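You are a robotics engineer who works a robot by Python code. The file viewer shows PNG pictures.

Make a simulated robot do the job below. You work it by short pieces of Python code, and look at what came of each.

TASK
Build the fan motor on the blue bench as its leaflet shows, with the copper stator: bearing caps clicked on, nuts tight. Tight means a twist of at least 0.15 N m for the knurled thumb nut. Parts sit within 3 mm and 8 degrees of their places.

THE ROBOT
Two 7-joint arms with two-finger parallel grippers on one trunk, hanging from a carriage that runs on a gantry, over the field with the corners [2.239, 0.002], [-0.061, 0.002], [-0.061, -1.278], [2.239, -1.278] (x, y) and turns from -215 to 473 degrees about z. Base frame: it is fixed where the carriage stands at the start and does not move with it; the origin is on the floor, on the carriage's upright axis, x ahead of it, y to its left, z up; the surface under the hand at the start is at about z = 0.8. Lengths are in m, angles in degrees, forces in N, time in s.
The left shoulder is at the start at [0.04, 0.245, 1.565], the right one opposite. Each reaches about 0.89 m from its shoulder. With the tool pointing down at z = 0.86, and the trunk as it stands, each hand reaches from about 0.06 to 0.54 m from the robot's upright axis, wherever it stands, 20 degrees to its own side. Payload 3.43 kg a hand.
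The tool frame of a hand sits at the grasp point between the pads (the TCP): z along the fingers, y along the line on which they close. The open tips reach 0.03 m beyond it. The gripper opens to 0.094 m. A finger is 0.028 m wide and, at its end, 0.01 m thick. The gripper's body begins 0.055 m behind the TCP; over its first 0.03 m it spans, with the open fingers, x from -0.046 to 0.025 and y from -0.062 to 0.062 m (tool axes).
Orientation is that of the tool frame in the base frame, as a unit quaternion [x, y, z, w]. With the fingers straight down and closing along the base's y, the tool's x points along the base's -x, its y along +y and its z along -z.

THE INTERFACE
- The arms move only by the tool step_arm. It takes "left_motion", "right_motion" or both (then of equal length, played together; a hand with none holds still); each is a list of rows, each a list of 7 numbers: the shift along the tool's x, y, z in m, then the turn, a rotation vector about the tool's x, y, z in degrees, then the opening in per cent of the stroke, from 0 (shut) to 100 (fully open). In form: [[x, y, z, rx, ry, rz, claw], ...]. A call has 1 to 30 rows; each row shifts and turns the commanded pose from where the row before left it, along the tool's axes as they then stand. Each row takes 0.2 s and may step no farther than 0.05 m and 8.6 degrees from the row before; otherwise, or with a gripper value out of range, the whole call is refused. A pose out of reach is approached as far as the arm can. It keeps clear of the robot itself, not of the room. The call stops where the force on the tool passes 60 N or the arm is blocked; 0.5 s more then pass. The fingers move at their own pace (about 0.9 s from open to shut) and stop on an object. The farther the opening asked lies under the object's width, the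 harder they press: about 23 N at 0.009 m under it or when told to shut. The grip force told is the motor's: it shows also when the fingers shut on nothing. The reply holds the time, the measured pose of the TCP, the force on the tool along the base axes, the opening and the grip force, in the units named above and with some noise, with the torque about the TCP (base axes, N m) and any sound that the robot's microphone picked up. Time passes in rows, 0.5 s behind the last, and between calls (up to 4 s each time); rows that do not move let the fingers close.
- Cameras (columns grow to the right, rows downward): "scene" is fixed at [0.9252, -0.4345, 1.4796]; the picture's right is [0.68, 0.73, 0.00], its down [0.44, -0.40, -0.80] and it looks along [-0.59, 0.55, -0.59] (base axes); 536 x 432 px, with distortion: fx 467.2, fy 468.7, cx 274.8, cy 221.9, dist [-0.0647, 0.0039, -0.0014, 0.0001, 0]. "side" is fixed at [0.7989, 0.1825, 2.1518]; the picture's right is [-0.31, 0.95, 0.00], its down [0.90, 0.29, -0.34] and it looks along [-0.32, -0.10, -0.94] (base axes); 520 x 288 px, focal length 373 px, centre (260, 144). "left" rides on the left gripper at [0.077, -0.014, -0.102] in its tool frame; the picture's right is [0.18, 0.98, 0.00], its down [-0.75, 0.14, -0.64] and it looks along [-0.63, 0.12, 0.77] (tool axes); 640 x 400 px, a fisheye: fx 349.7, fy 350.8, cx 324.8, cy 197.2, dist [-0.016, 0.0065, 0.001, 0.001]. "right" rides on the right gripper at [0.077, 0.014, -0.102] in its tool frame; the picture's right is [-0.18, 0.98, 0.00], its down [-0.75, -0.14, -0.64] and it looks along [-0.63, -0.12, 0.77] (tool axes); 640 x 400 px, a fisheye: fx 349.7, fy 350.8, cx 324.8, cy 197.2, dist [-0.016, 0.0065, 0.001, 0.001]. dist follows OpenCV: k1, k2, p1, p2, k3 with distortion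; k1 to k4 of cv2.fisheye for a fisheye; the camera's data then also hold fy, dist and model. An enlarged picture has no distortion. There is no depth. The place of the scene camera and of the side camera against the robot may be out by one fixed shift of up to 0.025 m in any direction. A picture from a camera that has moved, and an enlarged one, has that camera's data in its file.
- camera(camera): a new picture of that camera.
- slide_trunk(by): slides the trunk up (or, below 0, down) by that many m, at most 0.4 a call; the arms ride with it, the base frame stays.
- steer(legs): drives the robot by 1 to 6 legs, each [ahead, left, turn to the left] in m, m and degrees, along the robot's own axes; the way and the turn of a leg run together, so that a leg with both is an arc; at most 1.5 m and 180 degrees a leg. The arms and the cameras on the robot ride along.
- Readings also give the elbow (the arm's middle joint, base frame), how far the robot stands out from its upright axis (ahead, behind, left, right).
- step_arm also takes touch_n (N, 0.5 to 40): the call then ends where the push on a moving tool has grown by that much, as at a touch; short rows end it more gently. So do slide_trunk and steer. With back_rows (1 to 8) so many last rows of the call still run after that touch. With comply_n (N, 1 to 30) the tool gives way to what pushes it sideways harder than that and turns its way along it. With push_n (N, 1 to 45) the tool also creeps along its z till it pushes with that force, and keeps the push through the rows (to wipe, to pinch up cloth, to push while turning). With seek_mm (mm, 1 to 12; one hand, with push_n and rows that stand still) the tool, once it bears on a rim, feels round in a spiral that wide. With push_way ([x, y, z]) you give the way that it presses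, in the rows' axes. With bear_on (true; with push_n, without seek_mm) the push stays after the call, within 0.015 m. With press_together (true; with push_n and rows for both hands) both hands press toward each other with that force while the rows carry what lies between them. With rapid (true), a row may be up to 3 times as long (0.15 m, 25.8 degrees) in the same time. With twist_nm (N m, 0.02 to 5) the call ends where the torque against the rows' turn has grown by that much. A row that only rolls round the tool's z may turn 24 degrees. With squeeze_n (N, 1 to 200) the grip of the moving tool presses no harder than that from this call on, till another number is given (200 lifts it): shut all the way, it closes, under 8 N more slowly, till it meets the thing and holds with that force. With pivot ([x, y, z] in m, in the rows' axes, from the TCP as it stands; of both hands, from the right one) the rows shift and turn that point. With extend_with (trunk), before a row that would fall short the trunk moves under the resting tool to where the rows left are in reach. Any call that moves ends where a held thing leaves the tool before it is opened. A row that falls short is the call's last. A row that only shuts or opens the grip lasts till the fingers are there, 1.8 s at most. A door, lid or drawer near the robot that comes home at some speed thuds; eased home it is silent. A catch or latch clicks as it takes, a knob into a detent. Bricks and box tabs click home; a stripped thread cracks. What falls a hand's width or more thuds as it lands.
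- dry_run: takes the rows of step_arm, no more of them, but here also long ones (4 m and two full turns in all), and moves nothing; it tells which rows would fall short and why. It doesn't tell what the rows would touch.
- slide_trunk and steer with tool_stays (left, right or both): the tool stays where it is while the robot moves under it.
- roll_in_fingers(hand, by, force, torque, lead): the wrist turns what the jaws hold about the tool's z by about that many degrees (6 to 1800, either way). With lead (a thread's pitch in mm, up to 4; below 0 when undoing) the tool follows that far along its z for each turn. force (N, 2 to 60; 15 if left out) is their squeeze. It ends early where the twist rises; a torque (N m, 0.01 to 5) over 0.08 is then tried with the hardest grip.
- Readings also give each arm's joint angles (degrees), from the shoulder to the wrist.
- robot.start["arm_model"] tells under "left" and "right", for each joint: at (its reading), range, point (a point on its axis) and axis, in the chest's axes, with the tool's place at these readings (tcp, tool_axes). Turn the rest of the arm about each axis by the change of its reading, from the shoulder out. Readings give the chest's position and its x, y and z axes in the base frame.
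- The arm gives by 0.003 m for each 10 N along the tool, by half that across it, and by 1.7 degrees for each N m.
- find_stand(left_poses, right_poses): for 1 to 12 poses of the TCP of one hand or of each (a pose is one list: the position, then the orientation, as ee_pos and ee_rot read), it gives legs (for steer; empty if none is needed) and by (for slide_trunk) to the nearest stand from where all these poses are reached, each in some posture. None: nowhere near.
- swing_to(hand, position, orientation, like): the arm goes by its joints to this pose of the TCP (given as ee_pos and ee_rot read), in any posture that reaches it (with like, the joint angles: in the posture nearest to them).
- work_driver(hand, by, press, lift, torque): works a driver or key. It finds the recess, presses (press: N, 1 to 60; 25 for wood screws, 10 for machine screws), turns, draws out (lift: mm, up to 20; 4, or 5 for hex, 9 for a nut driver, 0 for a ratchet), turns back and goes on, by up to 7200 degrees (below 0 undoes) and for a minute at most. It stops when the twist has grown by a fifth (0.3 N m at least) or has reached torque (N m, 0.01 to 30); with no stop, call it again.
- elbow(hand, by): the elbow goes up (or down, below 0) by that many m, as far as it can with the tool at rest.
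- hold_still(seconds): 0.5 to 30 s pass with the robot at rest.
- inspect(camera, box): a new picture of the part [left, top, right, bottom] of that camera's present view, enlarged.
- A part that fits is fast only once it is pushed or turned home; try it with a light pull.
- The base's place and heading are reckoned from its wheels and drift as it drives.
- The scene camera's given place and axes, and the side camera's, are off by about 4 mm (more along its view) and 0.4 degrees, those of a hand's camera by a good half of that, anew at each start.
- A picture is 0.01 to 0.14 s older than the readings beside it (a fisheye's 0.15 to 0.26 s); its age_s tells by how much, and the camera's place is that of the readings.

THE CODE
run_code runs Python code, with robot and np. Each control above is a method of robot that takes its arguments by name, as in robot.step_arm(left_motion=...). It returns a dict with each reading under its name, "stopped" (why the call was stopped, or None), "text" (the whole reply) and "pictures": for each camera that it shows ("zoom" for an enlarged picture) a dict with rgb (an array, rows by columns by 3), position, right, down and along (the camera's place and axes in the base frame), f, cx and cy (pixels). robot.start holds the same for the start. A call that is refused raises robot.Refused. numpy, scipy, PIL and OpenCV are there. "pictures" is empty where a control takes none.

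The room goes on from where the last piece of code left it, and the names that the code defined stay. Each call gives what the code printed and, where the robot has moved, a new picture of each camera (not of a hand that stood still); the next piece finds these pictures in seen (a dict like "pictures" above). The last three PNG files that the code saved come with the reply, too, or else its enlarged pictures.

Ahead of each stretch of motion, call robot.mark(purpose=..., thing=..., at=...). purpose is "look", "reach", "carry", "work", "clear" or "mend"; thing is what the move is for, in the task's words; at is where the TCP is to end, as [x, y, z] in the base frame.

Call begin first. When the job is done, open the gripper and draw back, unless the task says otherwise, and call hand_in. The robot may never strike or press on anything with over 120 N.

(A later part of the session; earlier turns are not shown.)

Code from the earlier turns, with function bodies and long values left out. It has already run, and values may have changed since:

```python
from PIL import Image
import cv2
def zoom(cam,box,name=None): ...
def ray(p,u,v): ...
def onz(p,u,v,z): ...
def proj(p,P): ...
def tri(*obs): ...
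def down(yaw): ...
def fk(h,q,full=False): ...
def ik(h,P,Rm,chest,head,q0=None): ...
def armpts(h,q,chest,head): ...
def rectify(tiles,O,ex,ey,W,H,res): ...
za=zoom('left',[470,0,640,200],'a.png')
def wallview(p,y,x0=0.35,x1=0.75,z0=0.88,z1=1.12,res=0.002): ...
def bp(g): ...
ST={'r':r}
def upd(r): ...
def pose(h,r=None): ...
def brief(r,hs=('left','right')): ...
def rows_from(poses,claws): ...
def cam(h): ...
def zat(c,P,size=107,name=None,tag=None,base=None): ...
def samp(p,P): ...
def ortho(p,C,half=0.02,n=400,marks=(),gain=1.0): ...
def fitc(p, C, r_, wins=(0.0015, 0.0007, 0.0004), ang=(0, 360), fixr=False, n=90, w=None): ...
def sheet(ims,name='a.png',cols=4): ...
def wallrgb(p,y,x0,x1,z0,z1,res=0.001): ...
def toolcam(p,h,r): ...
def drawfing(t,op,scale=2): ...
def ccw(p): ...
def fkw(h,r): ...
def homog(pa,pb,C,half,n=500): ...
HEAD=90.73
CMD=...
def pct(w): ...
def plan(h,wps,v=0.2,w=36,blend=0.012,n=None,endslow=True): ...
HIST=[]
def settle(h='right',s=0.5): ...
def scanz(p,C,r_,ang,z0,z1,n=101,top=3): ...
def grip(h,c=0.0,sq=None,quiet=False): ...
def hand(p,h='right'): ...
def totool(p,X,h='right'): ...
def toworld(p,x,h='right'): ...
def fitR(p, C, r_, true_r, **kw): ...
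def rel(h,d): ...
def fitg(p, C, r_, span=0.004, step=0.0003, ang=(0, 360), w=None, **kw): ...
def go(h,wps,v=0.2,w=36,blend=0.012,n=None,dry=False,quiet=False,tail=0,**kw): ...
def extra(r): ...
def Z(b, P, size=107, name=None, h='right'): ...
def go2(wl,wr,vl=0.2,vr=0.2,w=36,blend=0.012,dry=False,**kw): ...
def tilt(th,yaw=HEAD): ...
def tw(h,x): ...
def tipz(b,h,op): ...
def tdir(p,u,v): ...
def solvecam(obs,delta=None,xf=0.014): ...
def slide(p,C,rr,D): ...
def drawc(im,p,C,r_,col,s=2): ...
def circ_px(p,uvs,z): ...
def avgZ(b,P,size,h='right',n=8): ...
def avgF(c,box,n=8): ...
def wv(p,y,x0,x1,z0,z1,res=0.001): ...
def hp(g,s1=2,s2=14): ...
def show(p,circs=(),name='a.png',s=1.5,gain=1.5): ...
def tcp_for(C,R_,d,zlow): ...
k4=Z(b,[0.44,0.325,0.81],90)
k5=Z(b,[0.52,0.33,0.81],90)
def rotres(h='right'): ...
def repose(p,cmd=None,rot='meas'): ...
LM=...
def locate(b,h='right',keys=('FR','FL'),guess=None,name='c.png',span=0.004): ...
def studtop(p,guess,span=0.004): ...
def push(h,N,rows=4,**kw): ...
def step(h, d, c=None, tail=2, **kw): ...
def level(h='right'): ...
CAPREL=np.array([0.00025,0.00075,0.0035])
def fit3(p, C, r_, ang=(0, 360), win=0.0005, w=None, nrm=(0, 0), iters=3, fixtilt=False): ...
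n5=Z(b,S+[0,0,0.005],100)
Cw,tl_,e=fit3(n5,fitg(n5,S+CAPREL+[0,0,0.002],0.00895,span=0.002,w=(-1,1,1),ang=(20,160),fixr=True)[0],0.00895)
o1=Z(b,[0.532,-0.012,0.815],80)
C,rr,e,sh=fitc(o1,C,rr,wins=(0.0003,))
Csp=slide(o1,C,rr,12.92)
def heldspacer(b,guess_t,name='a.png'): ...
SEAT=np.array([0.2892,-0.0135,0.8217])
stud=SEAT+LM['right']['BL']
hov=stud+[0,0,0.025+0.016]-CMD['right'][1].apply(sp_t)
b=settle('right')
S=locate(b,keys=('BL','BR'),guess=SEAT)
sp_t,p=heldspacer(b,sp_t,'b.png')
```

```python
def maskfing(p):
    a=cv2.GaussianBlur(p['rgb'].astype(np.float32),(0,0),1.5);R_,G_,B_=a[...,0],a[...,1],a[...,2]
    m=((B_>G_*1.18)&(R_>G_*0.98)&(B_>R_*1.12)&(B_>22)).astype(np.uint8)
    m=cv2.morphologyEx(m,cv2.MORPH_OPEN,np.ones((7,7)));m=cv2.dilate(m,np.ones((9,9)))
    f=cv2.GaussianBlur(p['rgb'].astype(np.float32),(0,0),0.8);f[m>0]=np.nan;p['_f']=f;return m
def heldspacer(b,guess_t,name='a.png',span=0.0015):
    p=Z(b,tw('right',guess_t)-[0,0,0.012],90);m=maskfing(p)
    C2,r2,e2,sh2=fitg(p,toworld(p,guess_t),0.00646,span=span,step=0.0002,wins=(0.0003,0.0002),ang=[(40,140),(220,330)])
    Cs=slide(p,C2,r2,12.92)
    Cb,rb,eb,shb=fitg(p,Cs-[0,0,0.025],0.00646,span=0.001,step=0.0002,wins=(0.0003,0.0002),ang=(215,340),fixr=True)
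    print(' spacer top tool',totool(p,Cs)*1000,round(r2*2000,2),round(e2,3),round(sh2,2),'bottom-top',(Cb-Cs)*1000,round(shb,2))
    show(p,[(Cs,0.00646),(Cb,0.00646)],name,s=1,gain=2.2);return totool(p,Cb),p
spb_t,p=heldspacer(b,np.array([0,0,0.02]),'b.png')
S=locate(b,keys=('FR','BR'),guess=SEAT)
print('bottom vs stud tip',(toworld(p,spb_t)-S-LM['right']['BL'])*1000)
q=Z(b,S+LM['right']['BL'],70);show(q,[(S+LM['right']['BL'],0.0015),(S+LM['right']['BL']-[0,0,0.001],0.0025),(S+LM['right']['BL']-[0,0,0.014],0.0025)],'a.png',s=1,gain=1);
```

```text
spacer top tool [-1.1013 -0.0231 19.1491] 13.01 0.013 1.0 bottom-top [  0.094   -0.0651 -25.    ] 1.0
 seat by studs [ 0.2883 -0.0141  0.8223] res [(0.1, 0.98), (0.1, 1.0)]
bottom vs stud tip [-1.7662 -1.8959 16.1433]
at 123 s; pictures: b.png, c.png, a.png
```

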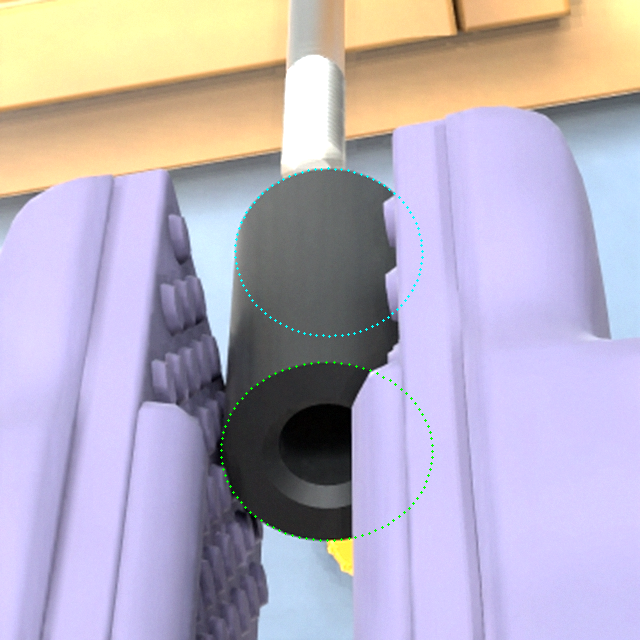

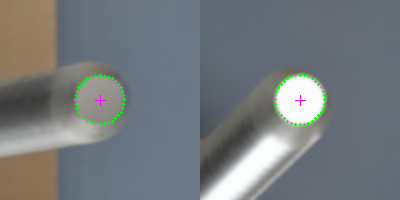

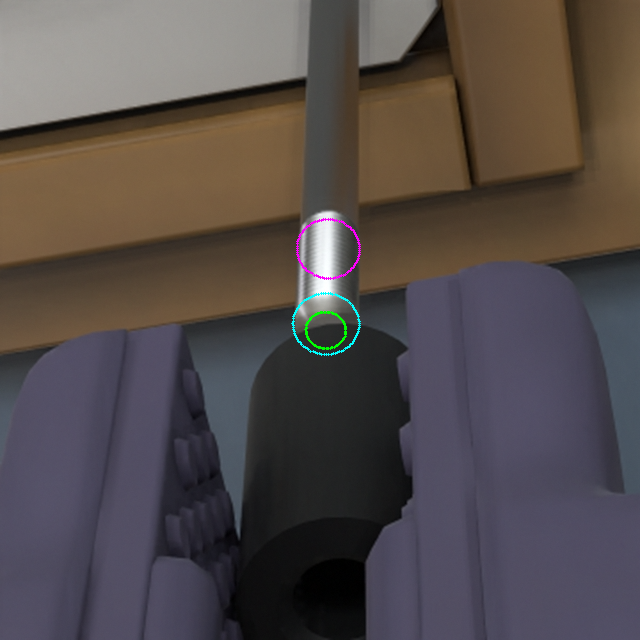

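```python
d=(S+LM['right']['BL'])-toworld(p,spb_t)+[0.0001,0,0]
robot.mark(purpose='carry',thing='first spacer down the back left stud',at=list(rel('right',d+[0,0,-0.0775])))
go('right',[(rel('right',d+[0,0,0.004]),)],v=0.05,quiet=True)
go('right',[(rel('right',[0,0,-0.004-0.080]),)],v=0.03,touch_n=7)
b=settle('right')
spb_t2,p=heldspacer(b,spb_t-[0,0,0.025],'b.png')
print('spacer bottom',toworld(p,spb_t2))
```

```text
t=127.5 right   cmd [0.2556 0.0175 0.8546] read-cmd [-0.   1.5  2.6] rot [-0.1 -0.2 -0.1] F [0.6, -0.7, 5.6] open 0.0121 10.6
 settle#40 tcp [0.2556 0.019  0.8572] F [1.44, -0.52, 6.12] cam in tool(read) [  77.7887   14.1416 -103.349 ] (cmd) [  76.1482   14.7206 -106.0408]
 spacer top tool [-0.6654  0.1432 17.9535] 13.05 0.022 0.87 bottom-top [  0.2096   0.0494 -25.    ] 1.0
spacer bottom [0.2558 0.0182 0.8116]
at 128 s; pictures: scene, right, side, b.png
```

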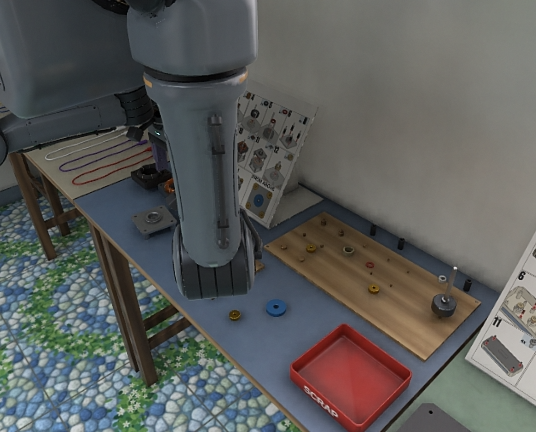

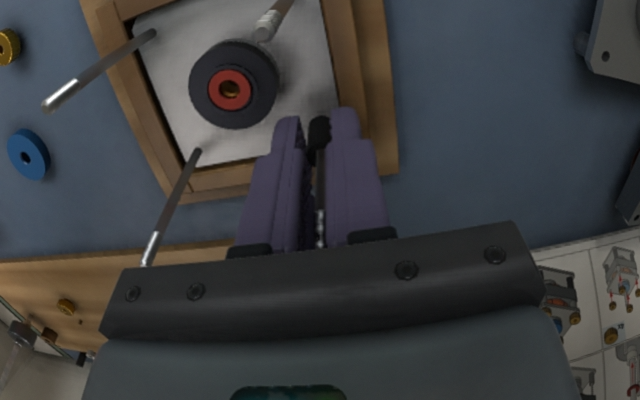

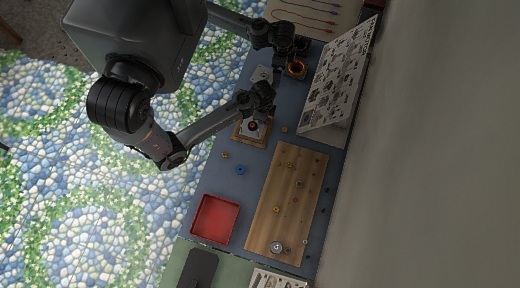

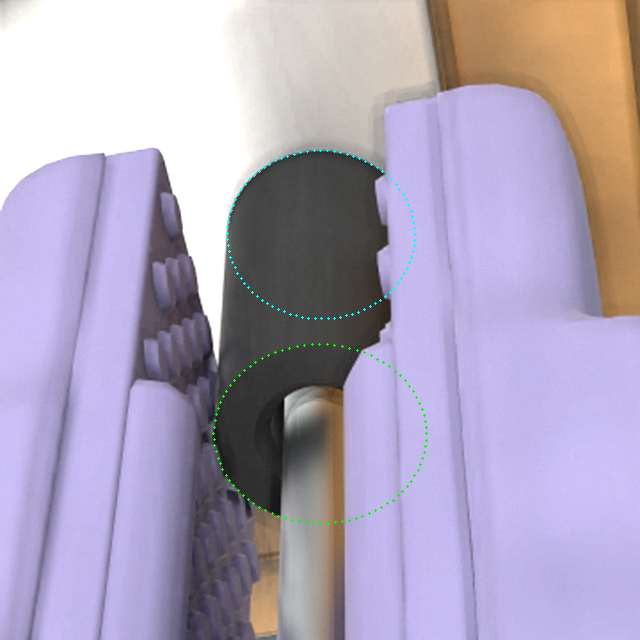

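```python
ims=[];SP={}
for nm,p,g in (('sp2',repose(k4),[0.443,0.322,0.822]),('sp3',repose(k5),[0.52,0.327,0.822]),('sp4',za,[0.695,0.315,0.825])):
    p=dict(p);p.pop('_f',None)
    C,rr,e,sh=fitg(p,g,0.00646,span=0.012,step=0.0005,ang=(0,200),w=(1,1,1));print(nm,C,rr*2000,e,sh);ims.append(ortho(p,C,0.03,400,[(C,rr)],gain=2));SP[nm]=C
print('sp3 in za',onz(za,403,62,0.825),onz(za,290,243,0.825),onz(za,95,504,0.825),'sleeve',onz(za,97,436,0.816))
sheet(ims,cols=3)
```

```text
sp2 [0.4429 0.3199 0.822 ] 13.082626432041955 0.03885336076544761 0.7555555555555555
sp3 [0.5181 0.3261 0.822 ] 12.130138415598891 0.09277786787872423 0.6
sp4 [0.6842 0.3195 0.825 ] 14.640470161783224 0.18489216967061856 0.45555555555555555
sp3 in za [0.4397 0.3291 0.825 ] [0.514  0.3346 0.825 ] [0.686  0.3237 0.825 ] sleeve [0.6402 0.3011 0.816 ]
at 128 s; pictures: a.png
```

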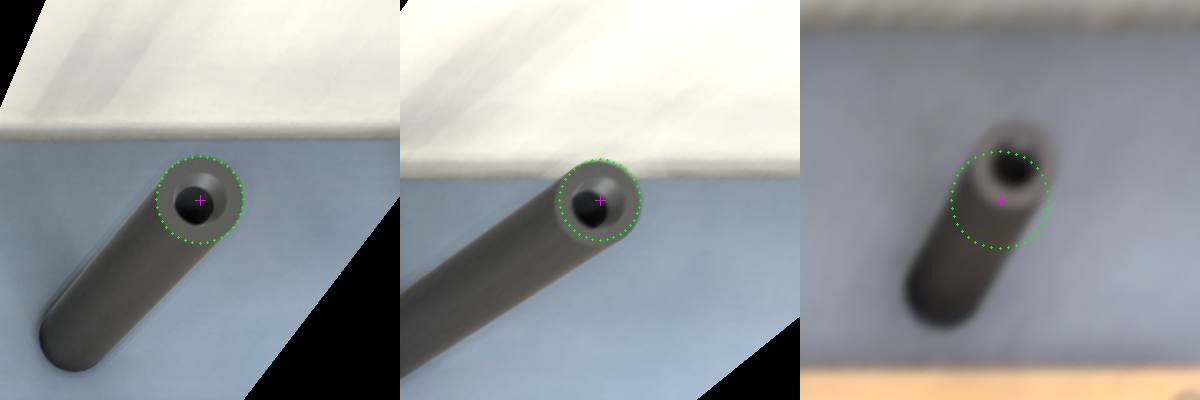

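```python
RS=tilt(14)
def release(h,op,up=0.002):
    go(h,[(rel(h,[0,0,up]),)],n=1,quiet=True);grip(h,pct(op),quiet=True)
def pregrasp_sp(top): return np.array(top)-RS.apply([0,0,0.020])+[0,-0.008,0.032]
def seespacer(guess,name='a.png'):
    b=settle('right');p=Z(b,np.array(guess)-[0,0,0.01],80);maskfing(p)
    C,rr,e,sh=fitg(p,guess,0.00646,span=0.006,step=0.0003,ang=(0,360));C,rr,e,sh=fitc(p,C,rr,wins=(0.0003,0.0002))
    Cs=slide(p,C,rr,12.92);print(' top',Cs,round(rr*2000,2),round(e,3),round(sh,2));show(p,[(Cs,0.00646),(Cs-[0,0,0.025],0.00646)],name,s=1,gain=2.5);return Cs
robot.mark(purpose='clear',thing='first spacer',at=list(rel('right',[0,0.03,0.06])))
release('right',0.022)
level()
pre=pregrasp_sp([0.4429,0.3195,0.823])
robot.mark(purpose='reach',thing='second spacer',at=list(pre))
p0=CMD['right'][0]
go('right',[(p0+[0,0.003,0.025],),(p0+[0.005,0.045,0.075],),([0.35,0.16,0.935],tilt(6)),(pre+[-0.012,-0.03,0.02],RS,pct(0.028)),(pre,)],v=0.22,blend=0.012)
Csp=seespacer([0.4429,0.3195,0.823])
```

```text
t=132.1 right   cmd [0.443  0.3067 0.8744] read-cmd [-0.4  0.8  1.9] rot [-0.   0.2  0.4] F [0.2, -0.2, 1.2] open 0.0282 0.1
 settle#41 tcp [0.4425 0.3072 0.8762] F [0.16, 0.0, 0.27] cam in tool(read) [  77.0498   15.3339 -102.8703] (cmd) [  76.2757   15.0277 -104.4494]
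 top [0.4428 0.3207 0.8233] 12.94 0.016 0.93
at 133 s; pictures: scene, right, side, a.png
```

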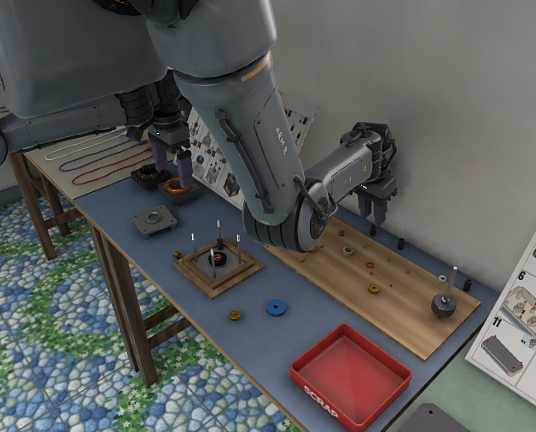

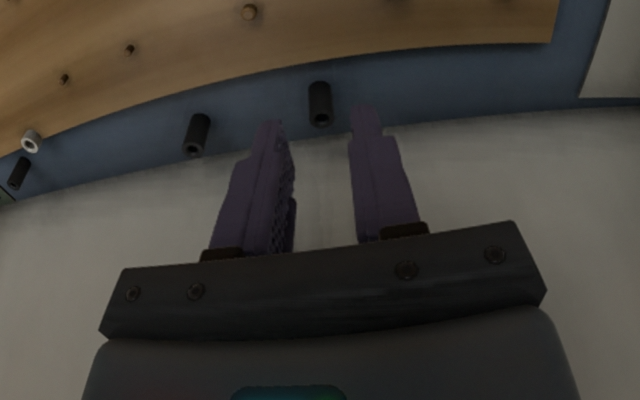

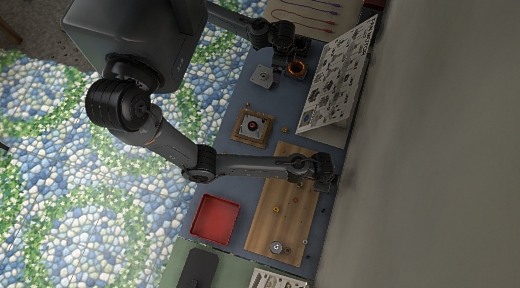

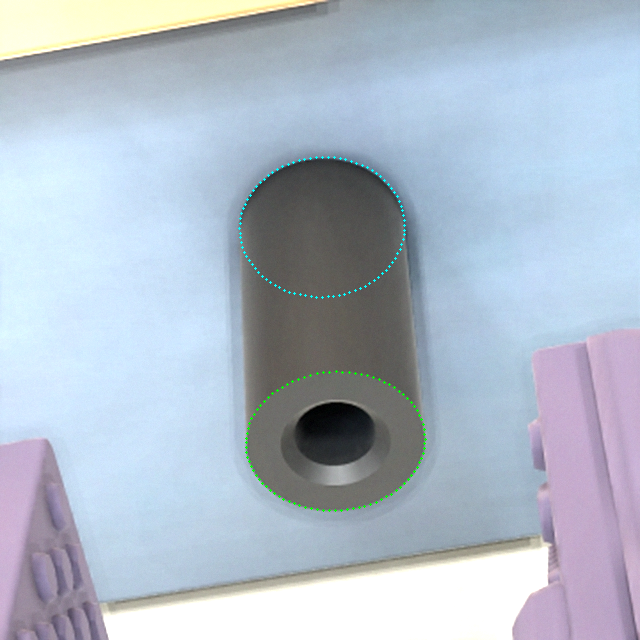

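```python
def pick_spacer(Csp,name):
    T=Csp-RS.apply([0,0,0.020])
    robot.mark(purpose='reach',thing=name,at=list(T))
    go('right',[(T+[0,-0.002,0.012],None,pct(0.024)),(T,None,pct(0.022))],v=0.09,blend=0.003,quiet=True)
    print('F',ST['r']['right_wrist_force'])
    grip('right',0,12,quiet=True);print(ST['r']['right_opening'],ST['r']['right_grasp_force'])
def carry_spacer(key,other,name,via):
    stud=SEAT+LM['right'][key]
    hov=stud+[0,0,0.025+0.016]-RS.apply([0,0,0.020])
    robot.mark(purpose='carry',thing=name,at=list(hov))
    p0=CMD['right'][0]
    go('right',[(p0+[0,-0.008,0.035],),(p0+[-0.02,-0.06,0.085],)]+[([v_[0],v_[1],hov[2]+0.004],) for v_ in via]+[(hov,)],v=0.22,blend=0.012)
    b=settle('right')
    spb_t,p=heldspacer(b,np.array([0,0,0.02]),'b.png',span=0.002)
    S=locate(b,keys=(key,other),guess=SEAT,span=0.003)
    d=(S+LM['right'][key])-toworld(p,spb_t);print('to stud tip',d*1000)
    q=Z(b,S+LM['right'][key],70);show(q,[(S+LM['right'][key],0.0015),(S+LM['right'][key]-[0,0,0.014],0.0025)],'a.png',s=1,gain=1.2)
    return d,spb_t
pick_spacer(Csp,'second spacer')
d,spb_t=carry_spacer('BR','BL','second spacer on to the back right stud',[(0.335,0.05)])
```

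```text
F [-0.5, 0.3, -0.9]
0.0118 9.7
t=138.5 right   cmd [0.3221 0.0144 0.9502] read-cmd [-0.5  1.2  0.8] rot [-0.1 -0.2 -0.1] F [0.1, 0.5, 0.6] open 0.0117 11.5
 settle#42 tcp [0.3216 0.0159 0.951 ] F [-0.37, 0.57, -0.21] cam in tool(read) [  78.6485   15.0833 -102.2875] (cmd) [  76.8048   15.5187 -102.8602]
 spacer top tool [ 0.7964  0.0942 18.5951] 13.07 0.022 0.98 bottom-top [  0.152    0.0567 -25.    ] 0.99
 seat by studs [ 0.2899 -0.0144  0.8216] res [(0.03, 0.98), (0.03, 0.94)]
to stud tip [  0.626    0.2274 -17.3068]
at 139 s; pictures: scene, right, side, b.png, c.png, a.png
```

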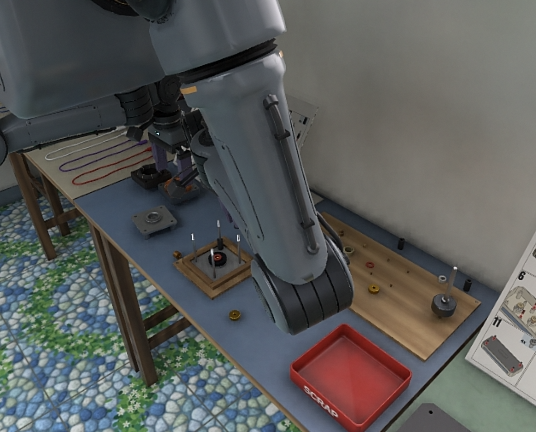

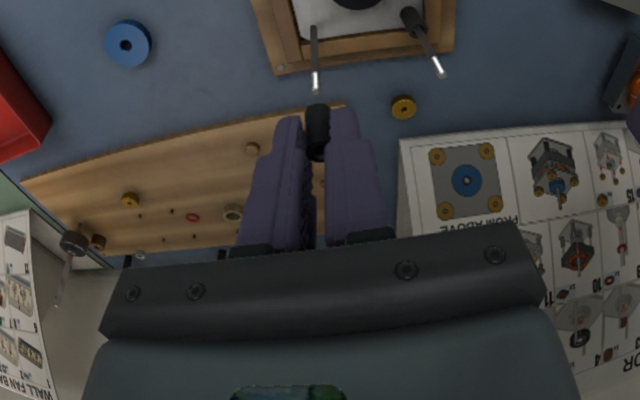

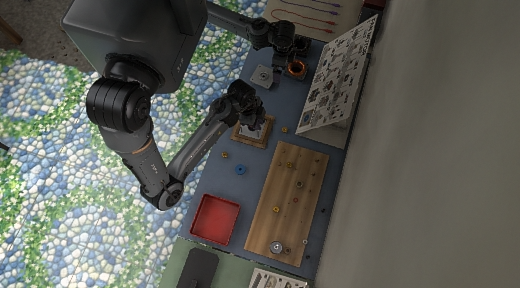

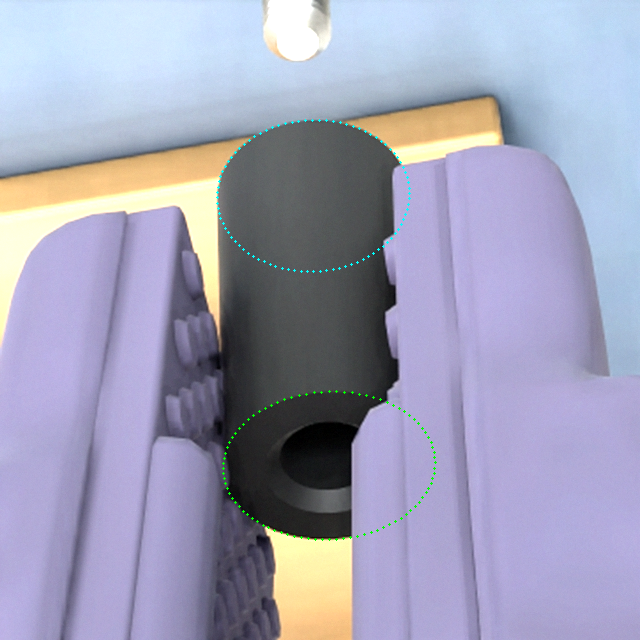

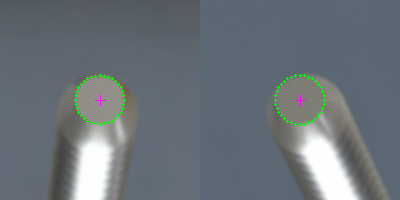

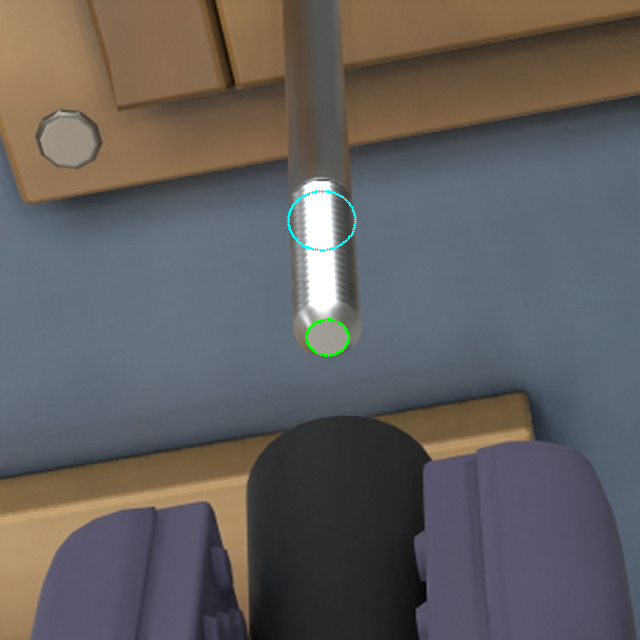

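```python
def put_spacer(d,name):
    d=d+[0,-0.0003,0]
    robot.mark(purpose='carry',thing=name,at=list(rel('right',d+[0,0,-0.076])))
    go('right',[(rel('right',d+[0,0,0.004]),)],v=0.05,quiet=True)
    z0=CMD['right'][0][2]
    r=go('right',[(rel('right',[0,0,-0.004-0.077]),)],v=0.03,touch_n=6)
    dep=z0-0.004-CMD['right'][0][2]-max(r['right_wrist_force'][2],0)/2500;print('depth past the tip',dep)
    return dep>0.072
ok=put_spacer(d,'second spacer down the back right stud')
if ok:
    robot.mark(purpose='clear',thing='second spacer',at=list(rel('right',[0,0.03,0.06])))
    release('right',0.022,0.001)
    pre=pregrasp_sp([0.5178,0.3265,0.823])
    robot.mark(purpose='reach',thing='third spacer',at=list(pre))
    p0=CMD['right'][0]
    go('right',[(p0+[0,0.003,0.025],),(p0+[0.005,0.045,0.075],),([0.42,0.18,0.935],),(pre+[-0.012,-0.03,0.02],RS,pct(0.028)),(pre,)],v=0.22,blend=0.012)
    Csp=seespacer([0.5178,0.3265,0.823])
```

```text
t=144.2 right   cmd [0.3227 0.0143 0.8559] read-cmd [1.  0.7 0.3] rot [-0.1 -0.   0. ] F [0.5, -1.6, 3.1] open 0.0117 11.4
depth past the tip 0.07575999999999995
t=148.1 right   cmd [0.5179 0.3137 0.8744] read-cmd [-1.6  0.4  1.3] rot [-0.3 -0.2  0.2] F [-0.3, -0.4, -0.1] open 0.0276 0.0
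 settle#43 tcp [0.516 0.314 0.876] F [0.19, 0.04, -0.26] cam in tool(read) [  78.0279   14.1649 -101.831 ] (cmd) [  77.0145   16.034  -103.5   ]
 top [0.5175 0.3265 0.8241] 13.03 0.025 0.94
at 149 s; pictures: scene, right, side, a.png
```

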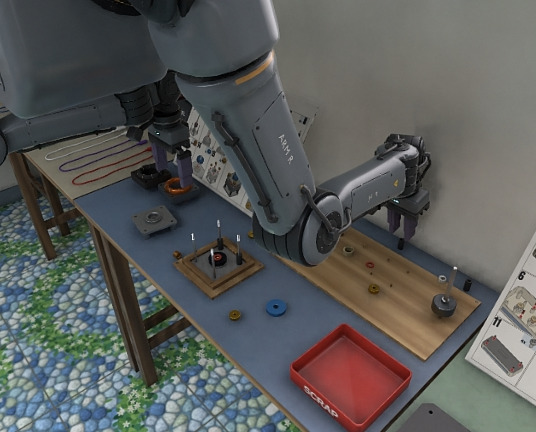

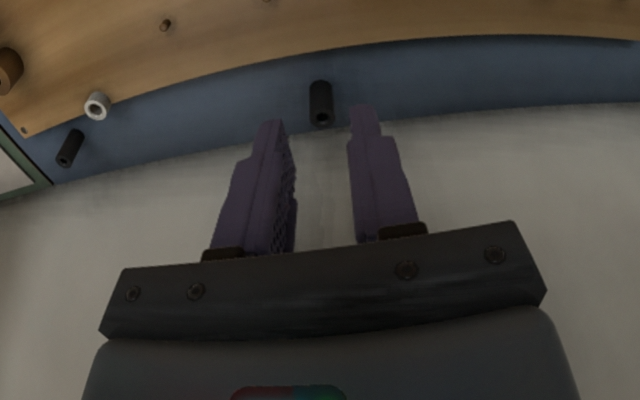

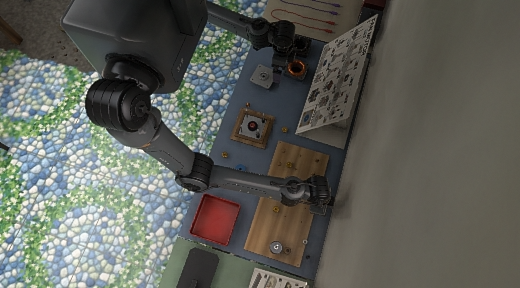

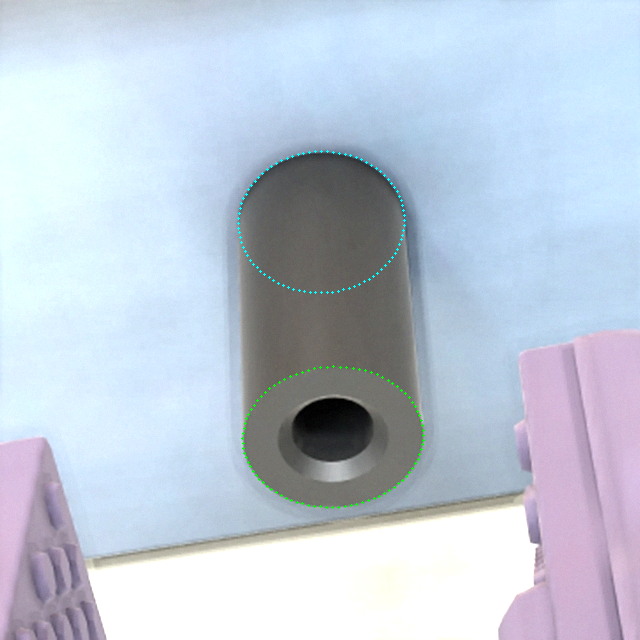

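```python
b=HIST[-1]['b'];p4=Z(b,[0.69,0.315,0.815],70);p5=Z(b,[0.645,0.292,0.812],70)
print('sp4',fitg(p4,[0.69,0.315,0.824],0.00646,span=0.008,step=0.0004))
for key in('FL','FR'):
    for z in (0.95,0.856):
        T=SEAT+LM['right'][key];T[2]=z;T[1]-=0.005
        print(key,ik('right',T,RS.as_matrix(),np.array(ST['r']['chest position']),HEAD,[-5,7,-56,97,10,-88,47]))
pick_spacer(Csp,'third spacer')
d,spb_t=carry_spacer('FL','FR','third spacer on to the front left stud',[(0.36,0.08),(0.27,-0.03)])
```

```text
sp4 (array([0.6882, 0.3166, 0.824 ]), np.float64(0.006485462896441185), 0.04223820203980112, 0.8888888888888888)
FL (array([ 15.1266,  14.0356, -88.4986, 111.8681,  10.7643, -98.0011,  77.8806]), np.float64(0.00027174115055807034))
FL (array([ 11.0824,  11.9416, -90.8917,  95.6471,  26.4374, -83.024 ,  64.605 ]), np.float64(0.00025333481208311204))
FR (array([ 13.003 ,  25.453 , -86.0041, 120.7084,   7.8342, -95.2922,  78.5896]), np.float64(0.0003491828662145666))
FR (array([  9.3269,  22.4108, -89.4922, 104.1283,  28.4073, -80.5556,  61.4464]), np.float64(0.0003215795258557148))
F [0.4, -0.2, -0.2]
0.0119 9.4
t=154.9 right   cmd [ 0.2565 -0.0511  0.9502] read-cmd [ 1.   1.7 -0.4] rot [ 0.1 -0.1  0.2] F [-0.5, -0.2, -0.3] open 0.0118 11.5
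 settle#44 tcp [ 0.2575 -0.0494  0.9499] F [0.07, -0.05, -0.01] cam in tool(read) [  78.5822   13.9103 -101.909 ] (cmd) [  77.3275   12.7407 -101.0324]
 spacer top tool [-0.3309 -0.0296 18.919 ] 13.07 0.016 0.98 bottom-top [  0.0173  -0.0602 -25.    ] 0.99
 seat by studs [ 0.2877 -0.0149  0.8238] res [(0.01, 0.96), (0.01, 1.0)]
to stud tip [ -1.5753  -1.4278 -15.0837]
at 155 s; pictures: scene, right, side, b.png, c.png, a.png
```

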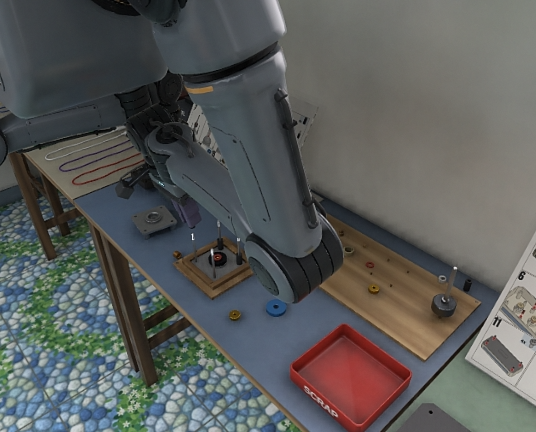

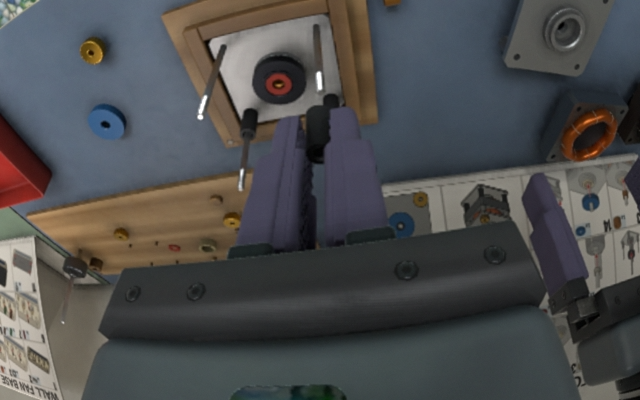

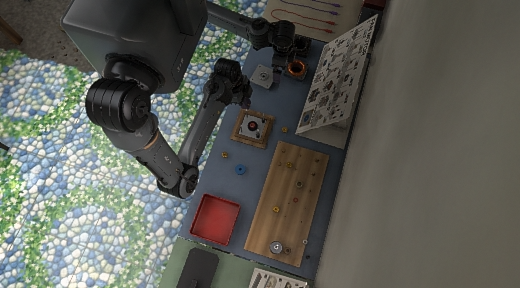

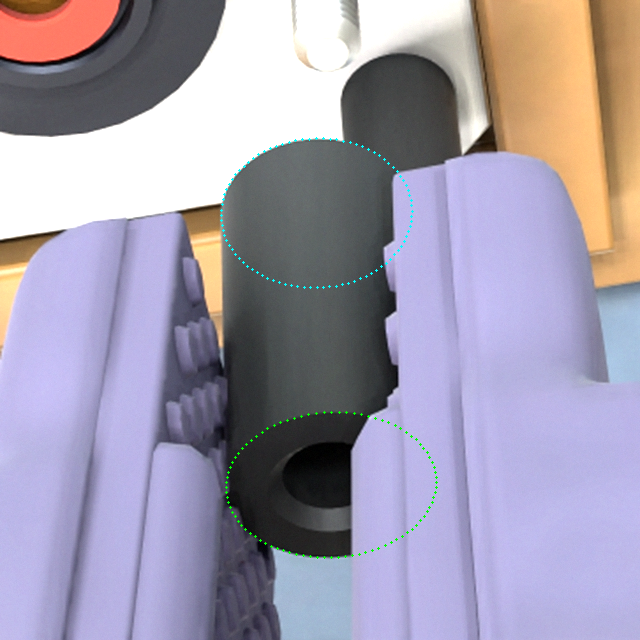

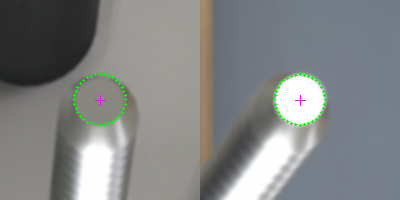

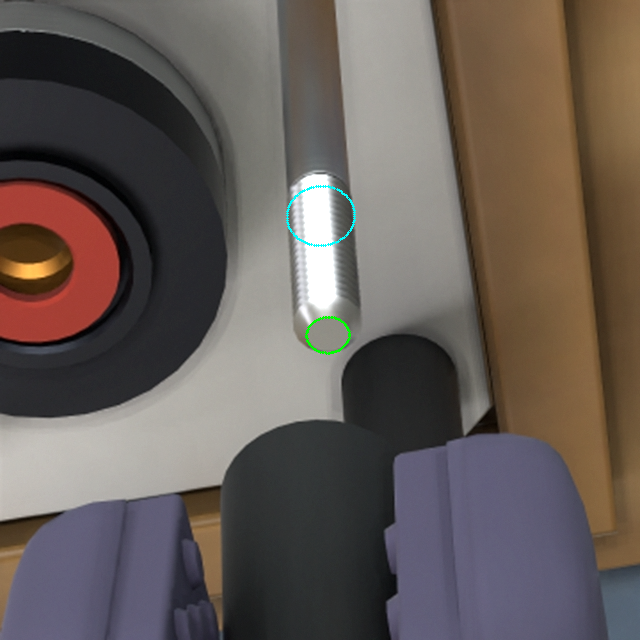

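```python
b=HIST[-1]['b'];p6=Z(b,[0.675,0.24,0.88],130)
ok=put_spacer(d,'third spacer down the front left stud')
zs_=zoom('side',[205,50,275,120]);zc_=zoom('scene',[100,150,230,270])
def box_pts(x0,x1,y0,y1,z0,z1):
    c=np.array([[x,y,z] for x in(x0,x1) for y in(y0,y1) for z in(z0,z1)])
    return [(c[i],c[j]) for i in range(8) for j in range(i) if (c[i]!=c[j]).sum()==1]
def drawhand(p,h,off=(0,0,0),s=2,gain=1.6):
    im=show(p,name=None,s=s,gain=gain);sy=1 if h=='right' else -1
    for bx,col in ((box_pts(-0.046,0.025,-0.062,0.062,-0.085,-0.055),(0,255,0)),(box_pts(0.067,0.087,sy*0.006,sy*0.026,-0.114,-0.094),(255,255,0)),(box_pts(-0.014,0.014,-0.016,0.016,0,0.03),(0,255,255))):
        for a_,b_ in bx:
            uv=proj(p,[tw(h,a_)+off,tw(h,b_)+off])*s;cv2.line(im,tuple(uv[0].astype(int)),tuple(uv[1].astype(int)),col,1)
    return im
Image.fromarray(drawhand(zc_,'right',off=np.array([-0.004,0.006,0]))).save('a.png')
Image.fromarray(drawhand(zs_,'right',off=np.array([-0.005,-0.003,0]))).save('b.png')
show(p6,name='c.png',s=1);
```

```text
t=157.5 right STOP: stopped in row 4 (right hand): the force on the tool changed by as much as was asked; the commanded pose now lies on the row's line, as far along as the tool got cmd [ 0.2549 -0.0528  0.9323] read-cmd [ 1.1  0.7 -0. ] rot [0.4 0.1 0.2] F [-0.2, 0.8, 1.0] open 0.0118 11.8
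depth past the tip 0.002362523191094712
at 158 s; pictures: scene, right, side, a.png, b.png, c.png
```

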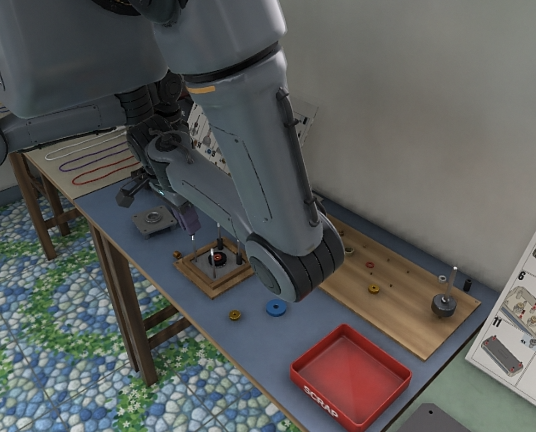

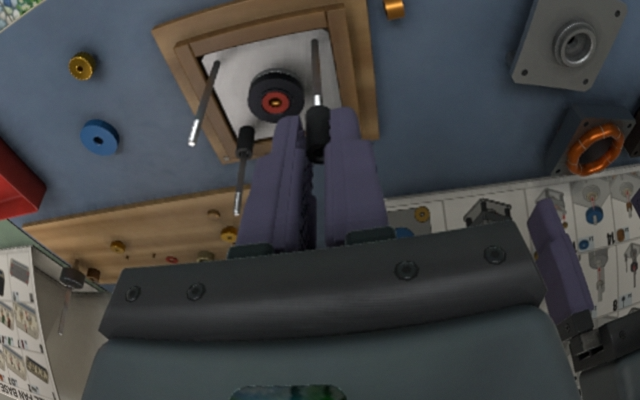

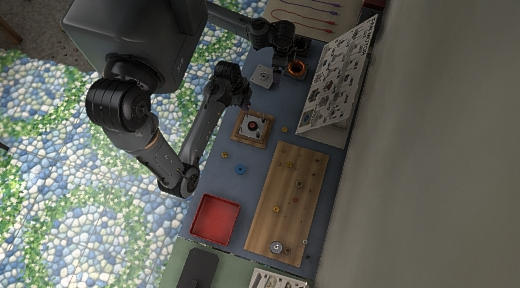

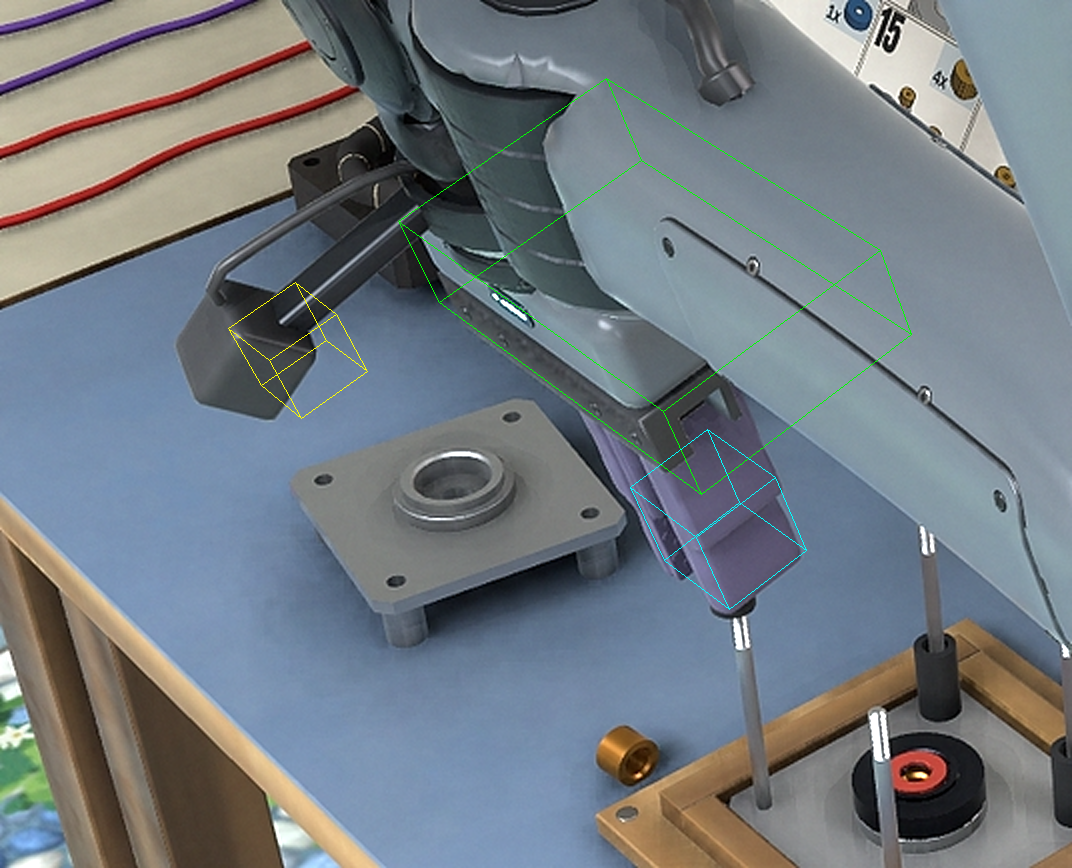

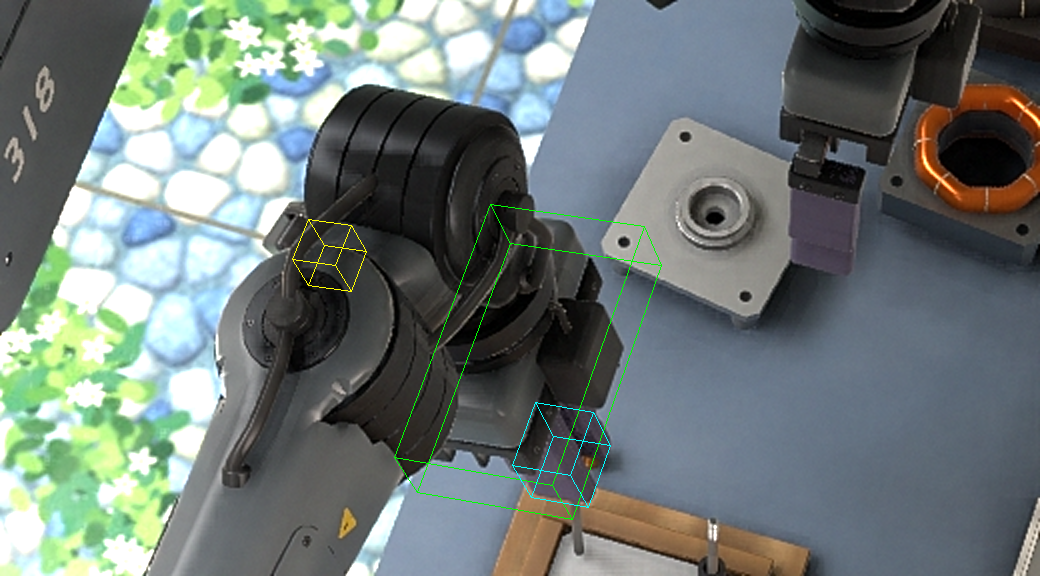

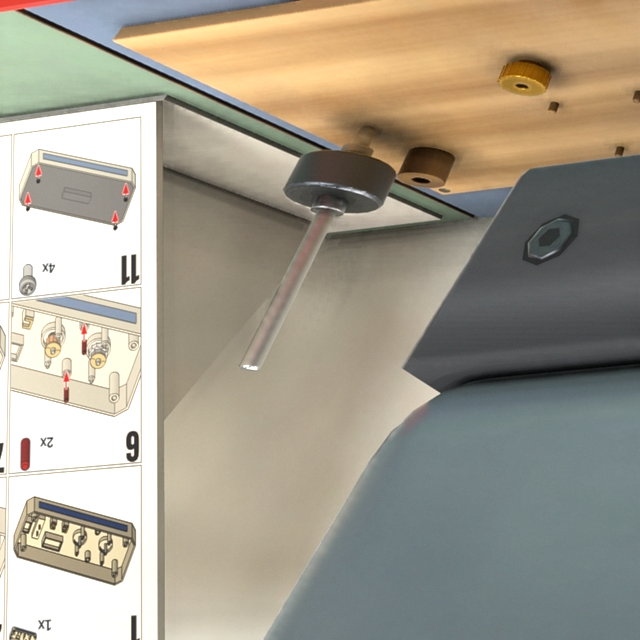

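```python
b=settle('right')
spb_t,p=heldspacer(b,np.array([0,0,0.019]),'b.png',span=0.002)
S=locate(b,keys=('FR','BR'),guess=np.array([0.2877,-0.0149,0.8235]),span=0.003)
d=(S+LM['right']['FL'])-toworld(p,spb_t);print('to stud tip',d*1000,rotres(),ST['r']['right_ft_torque'])
q=Z(b,S+LM['right']['FL']-[0,0,0.008],70);show(q,[(S+LM['right']['FL']-[0,0,0.0149],0.0025),(S+LM['right']['FL']-[0,0,0.04],0.0024),(toworld(p,spb_t),0.00646)],'a.png',s=1.5,gain=1.2);
```

```text
settle#45 tcp [ 0.256  -0.0521  0.9323] F [-0.04, 1.03, 0.68] cam in tool(read) [  77.2823   14.2838 -102.3714] (cmd) [  77.3392   12.6676 -101.7013]
 spacer top tool [ 0.6888  0.2821 17.2218] 13.12 0.02 0.98 bottom-top [  0.104    0.4719 -25.    ] 0.99
 seat by studs [ 0.2873 -0.0151  0.824 ] res [(0.12, 1.0), (0.12, 0.96)]
to stud tip [-0.0553  0.9629  1.6289] (array([0.38, 0.14, 0.18]), array([0.17, 0.21, 0.16])) [0.02, 0.0, 0.01]
at 158 s; pictures: scene, side, b.png, c.png, a.png
```

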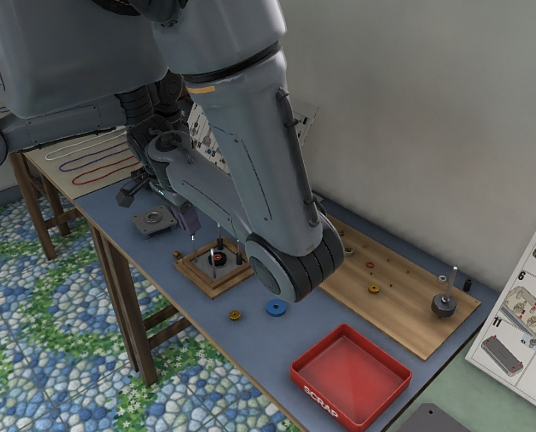

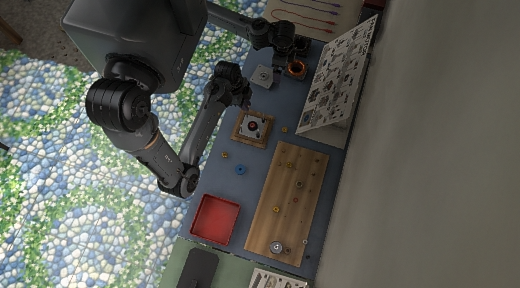

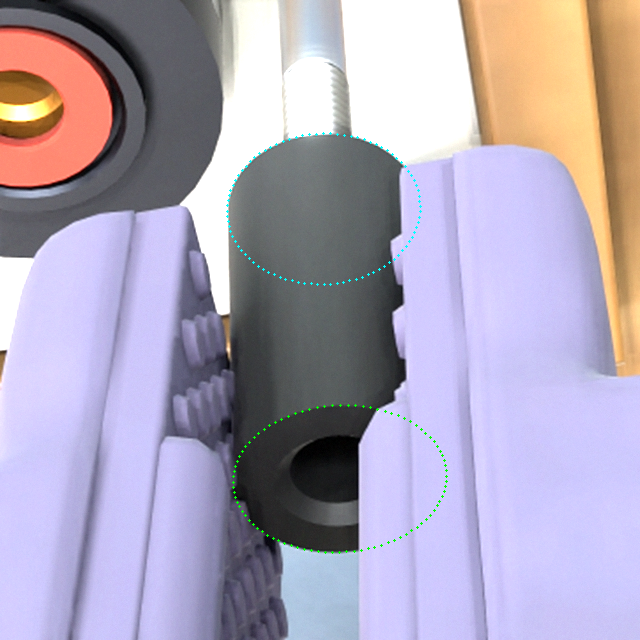

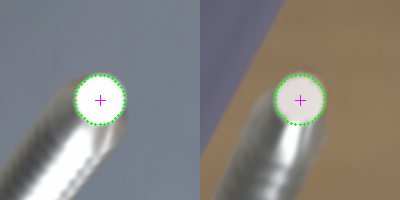

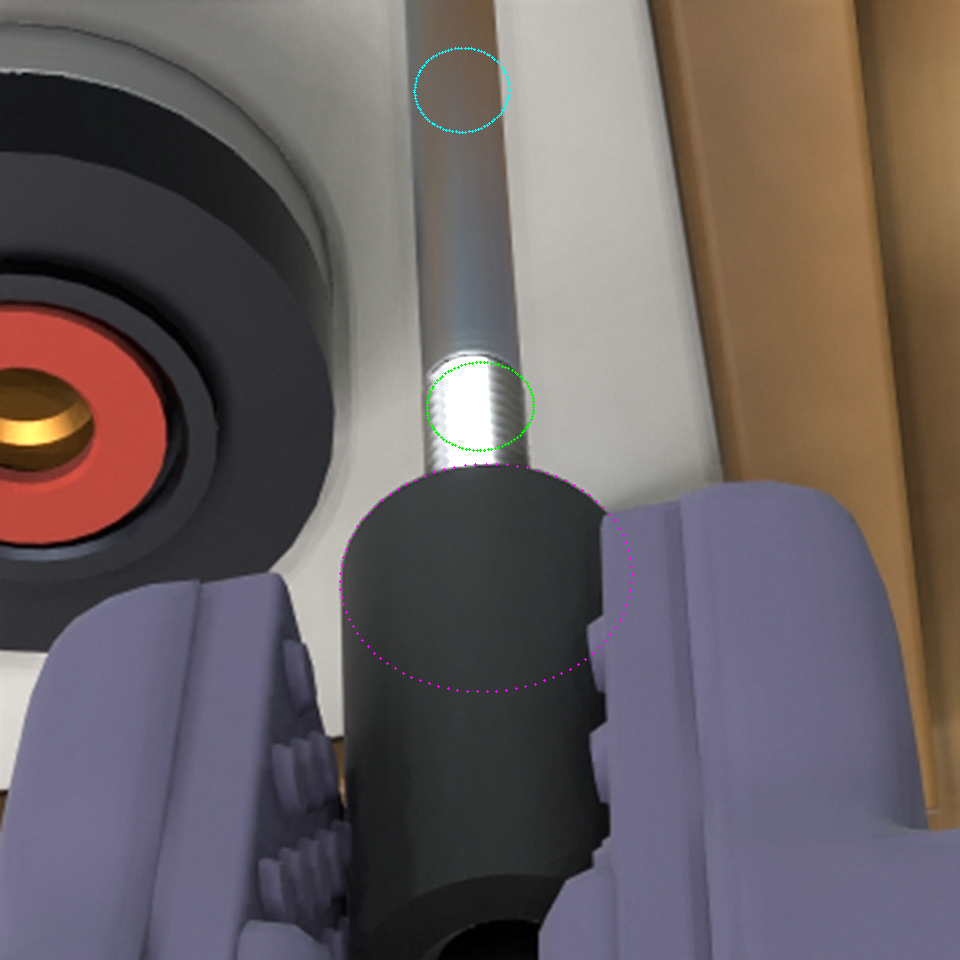

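```python
z0=CMD['right'][0][2]+0.0016
r=go('right',[(rel('right',[0.0002,0.0011,0.0]),),(rel('right',[0.0002,0.0012,-0.0755]),)],v=0.03,blend=0,touch_n=7)
print('depth',z0-CMD['right'][0][2]-max(r['right_wrist_force'][2],0)/2500)
```

```text
t=161.7 right   cmd [ 0.2551 -0.0516  0.8568] read-cmd [-0.1  1.7 -0. ] rot [0.3 0.1 0.1] F [2.0, 2.3, 0.7] open 0.0118 10.9
depth 0.07682000000000005
at 162 s; pictures: scene, right, side
```

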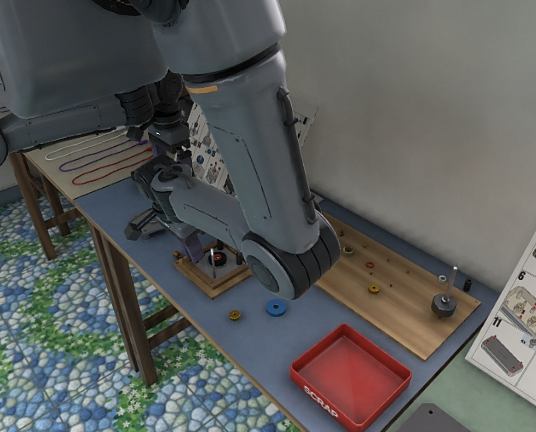

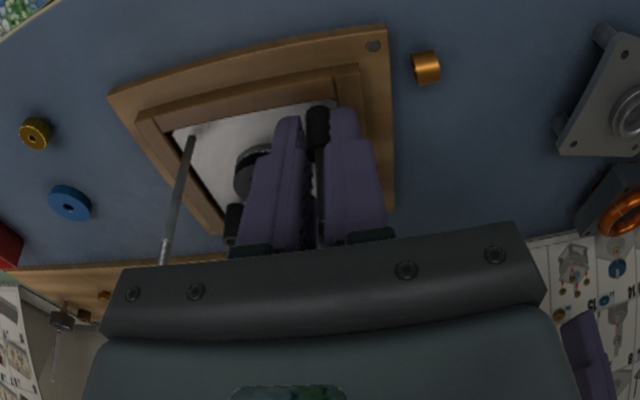

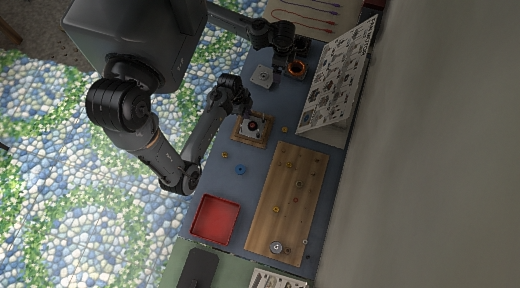

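```python
s1=zoom('scene',[405,250,495,335]);s2=zoom('side',[245,220,335,285])
Image.fromarray(show(s1,name=None,s=2)).save('a.png');Image.fromarray(show(s2,name=None,s=2,gain=1.7)).save('b.png')
```

```text
at 162 s; pictures: a.png, b.png
```

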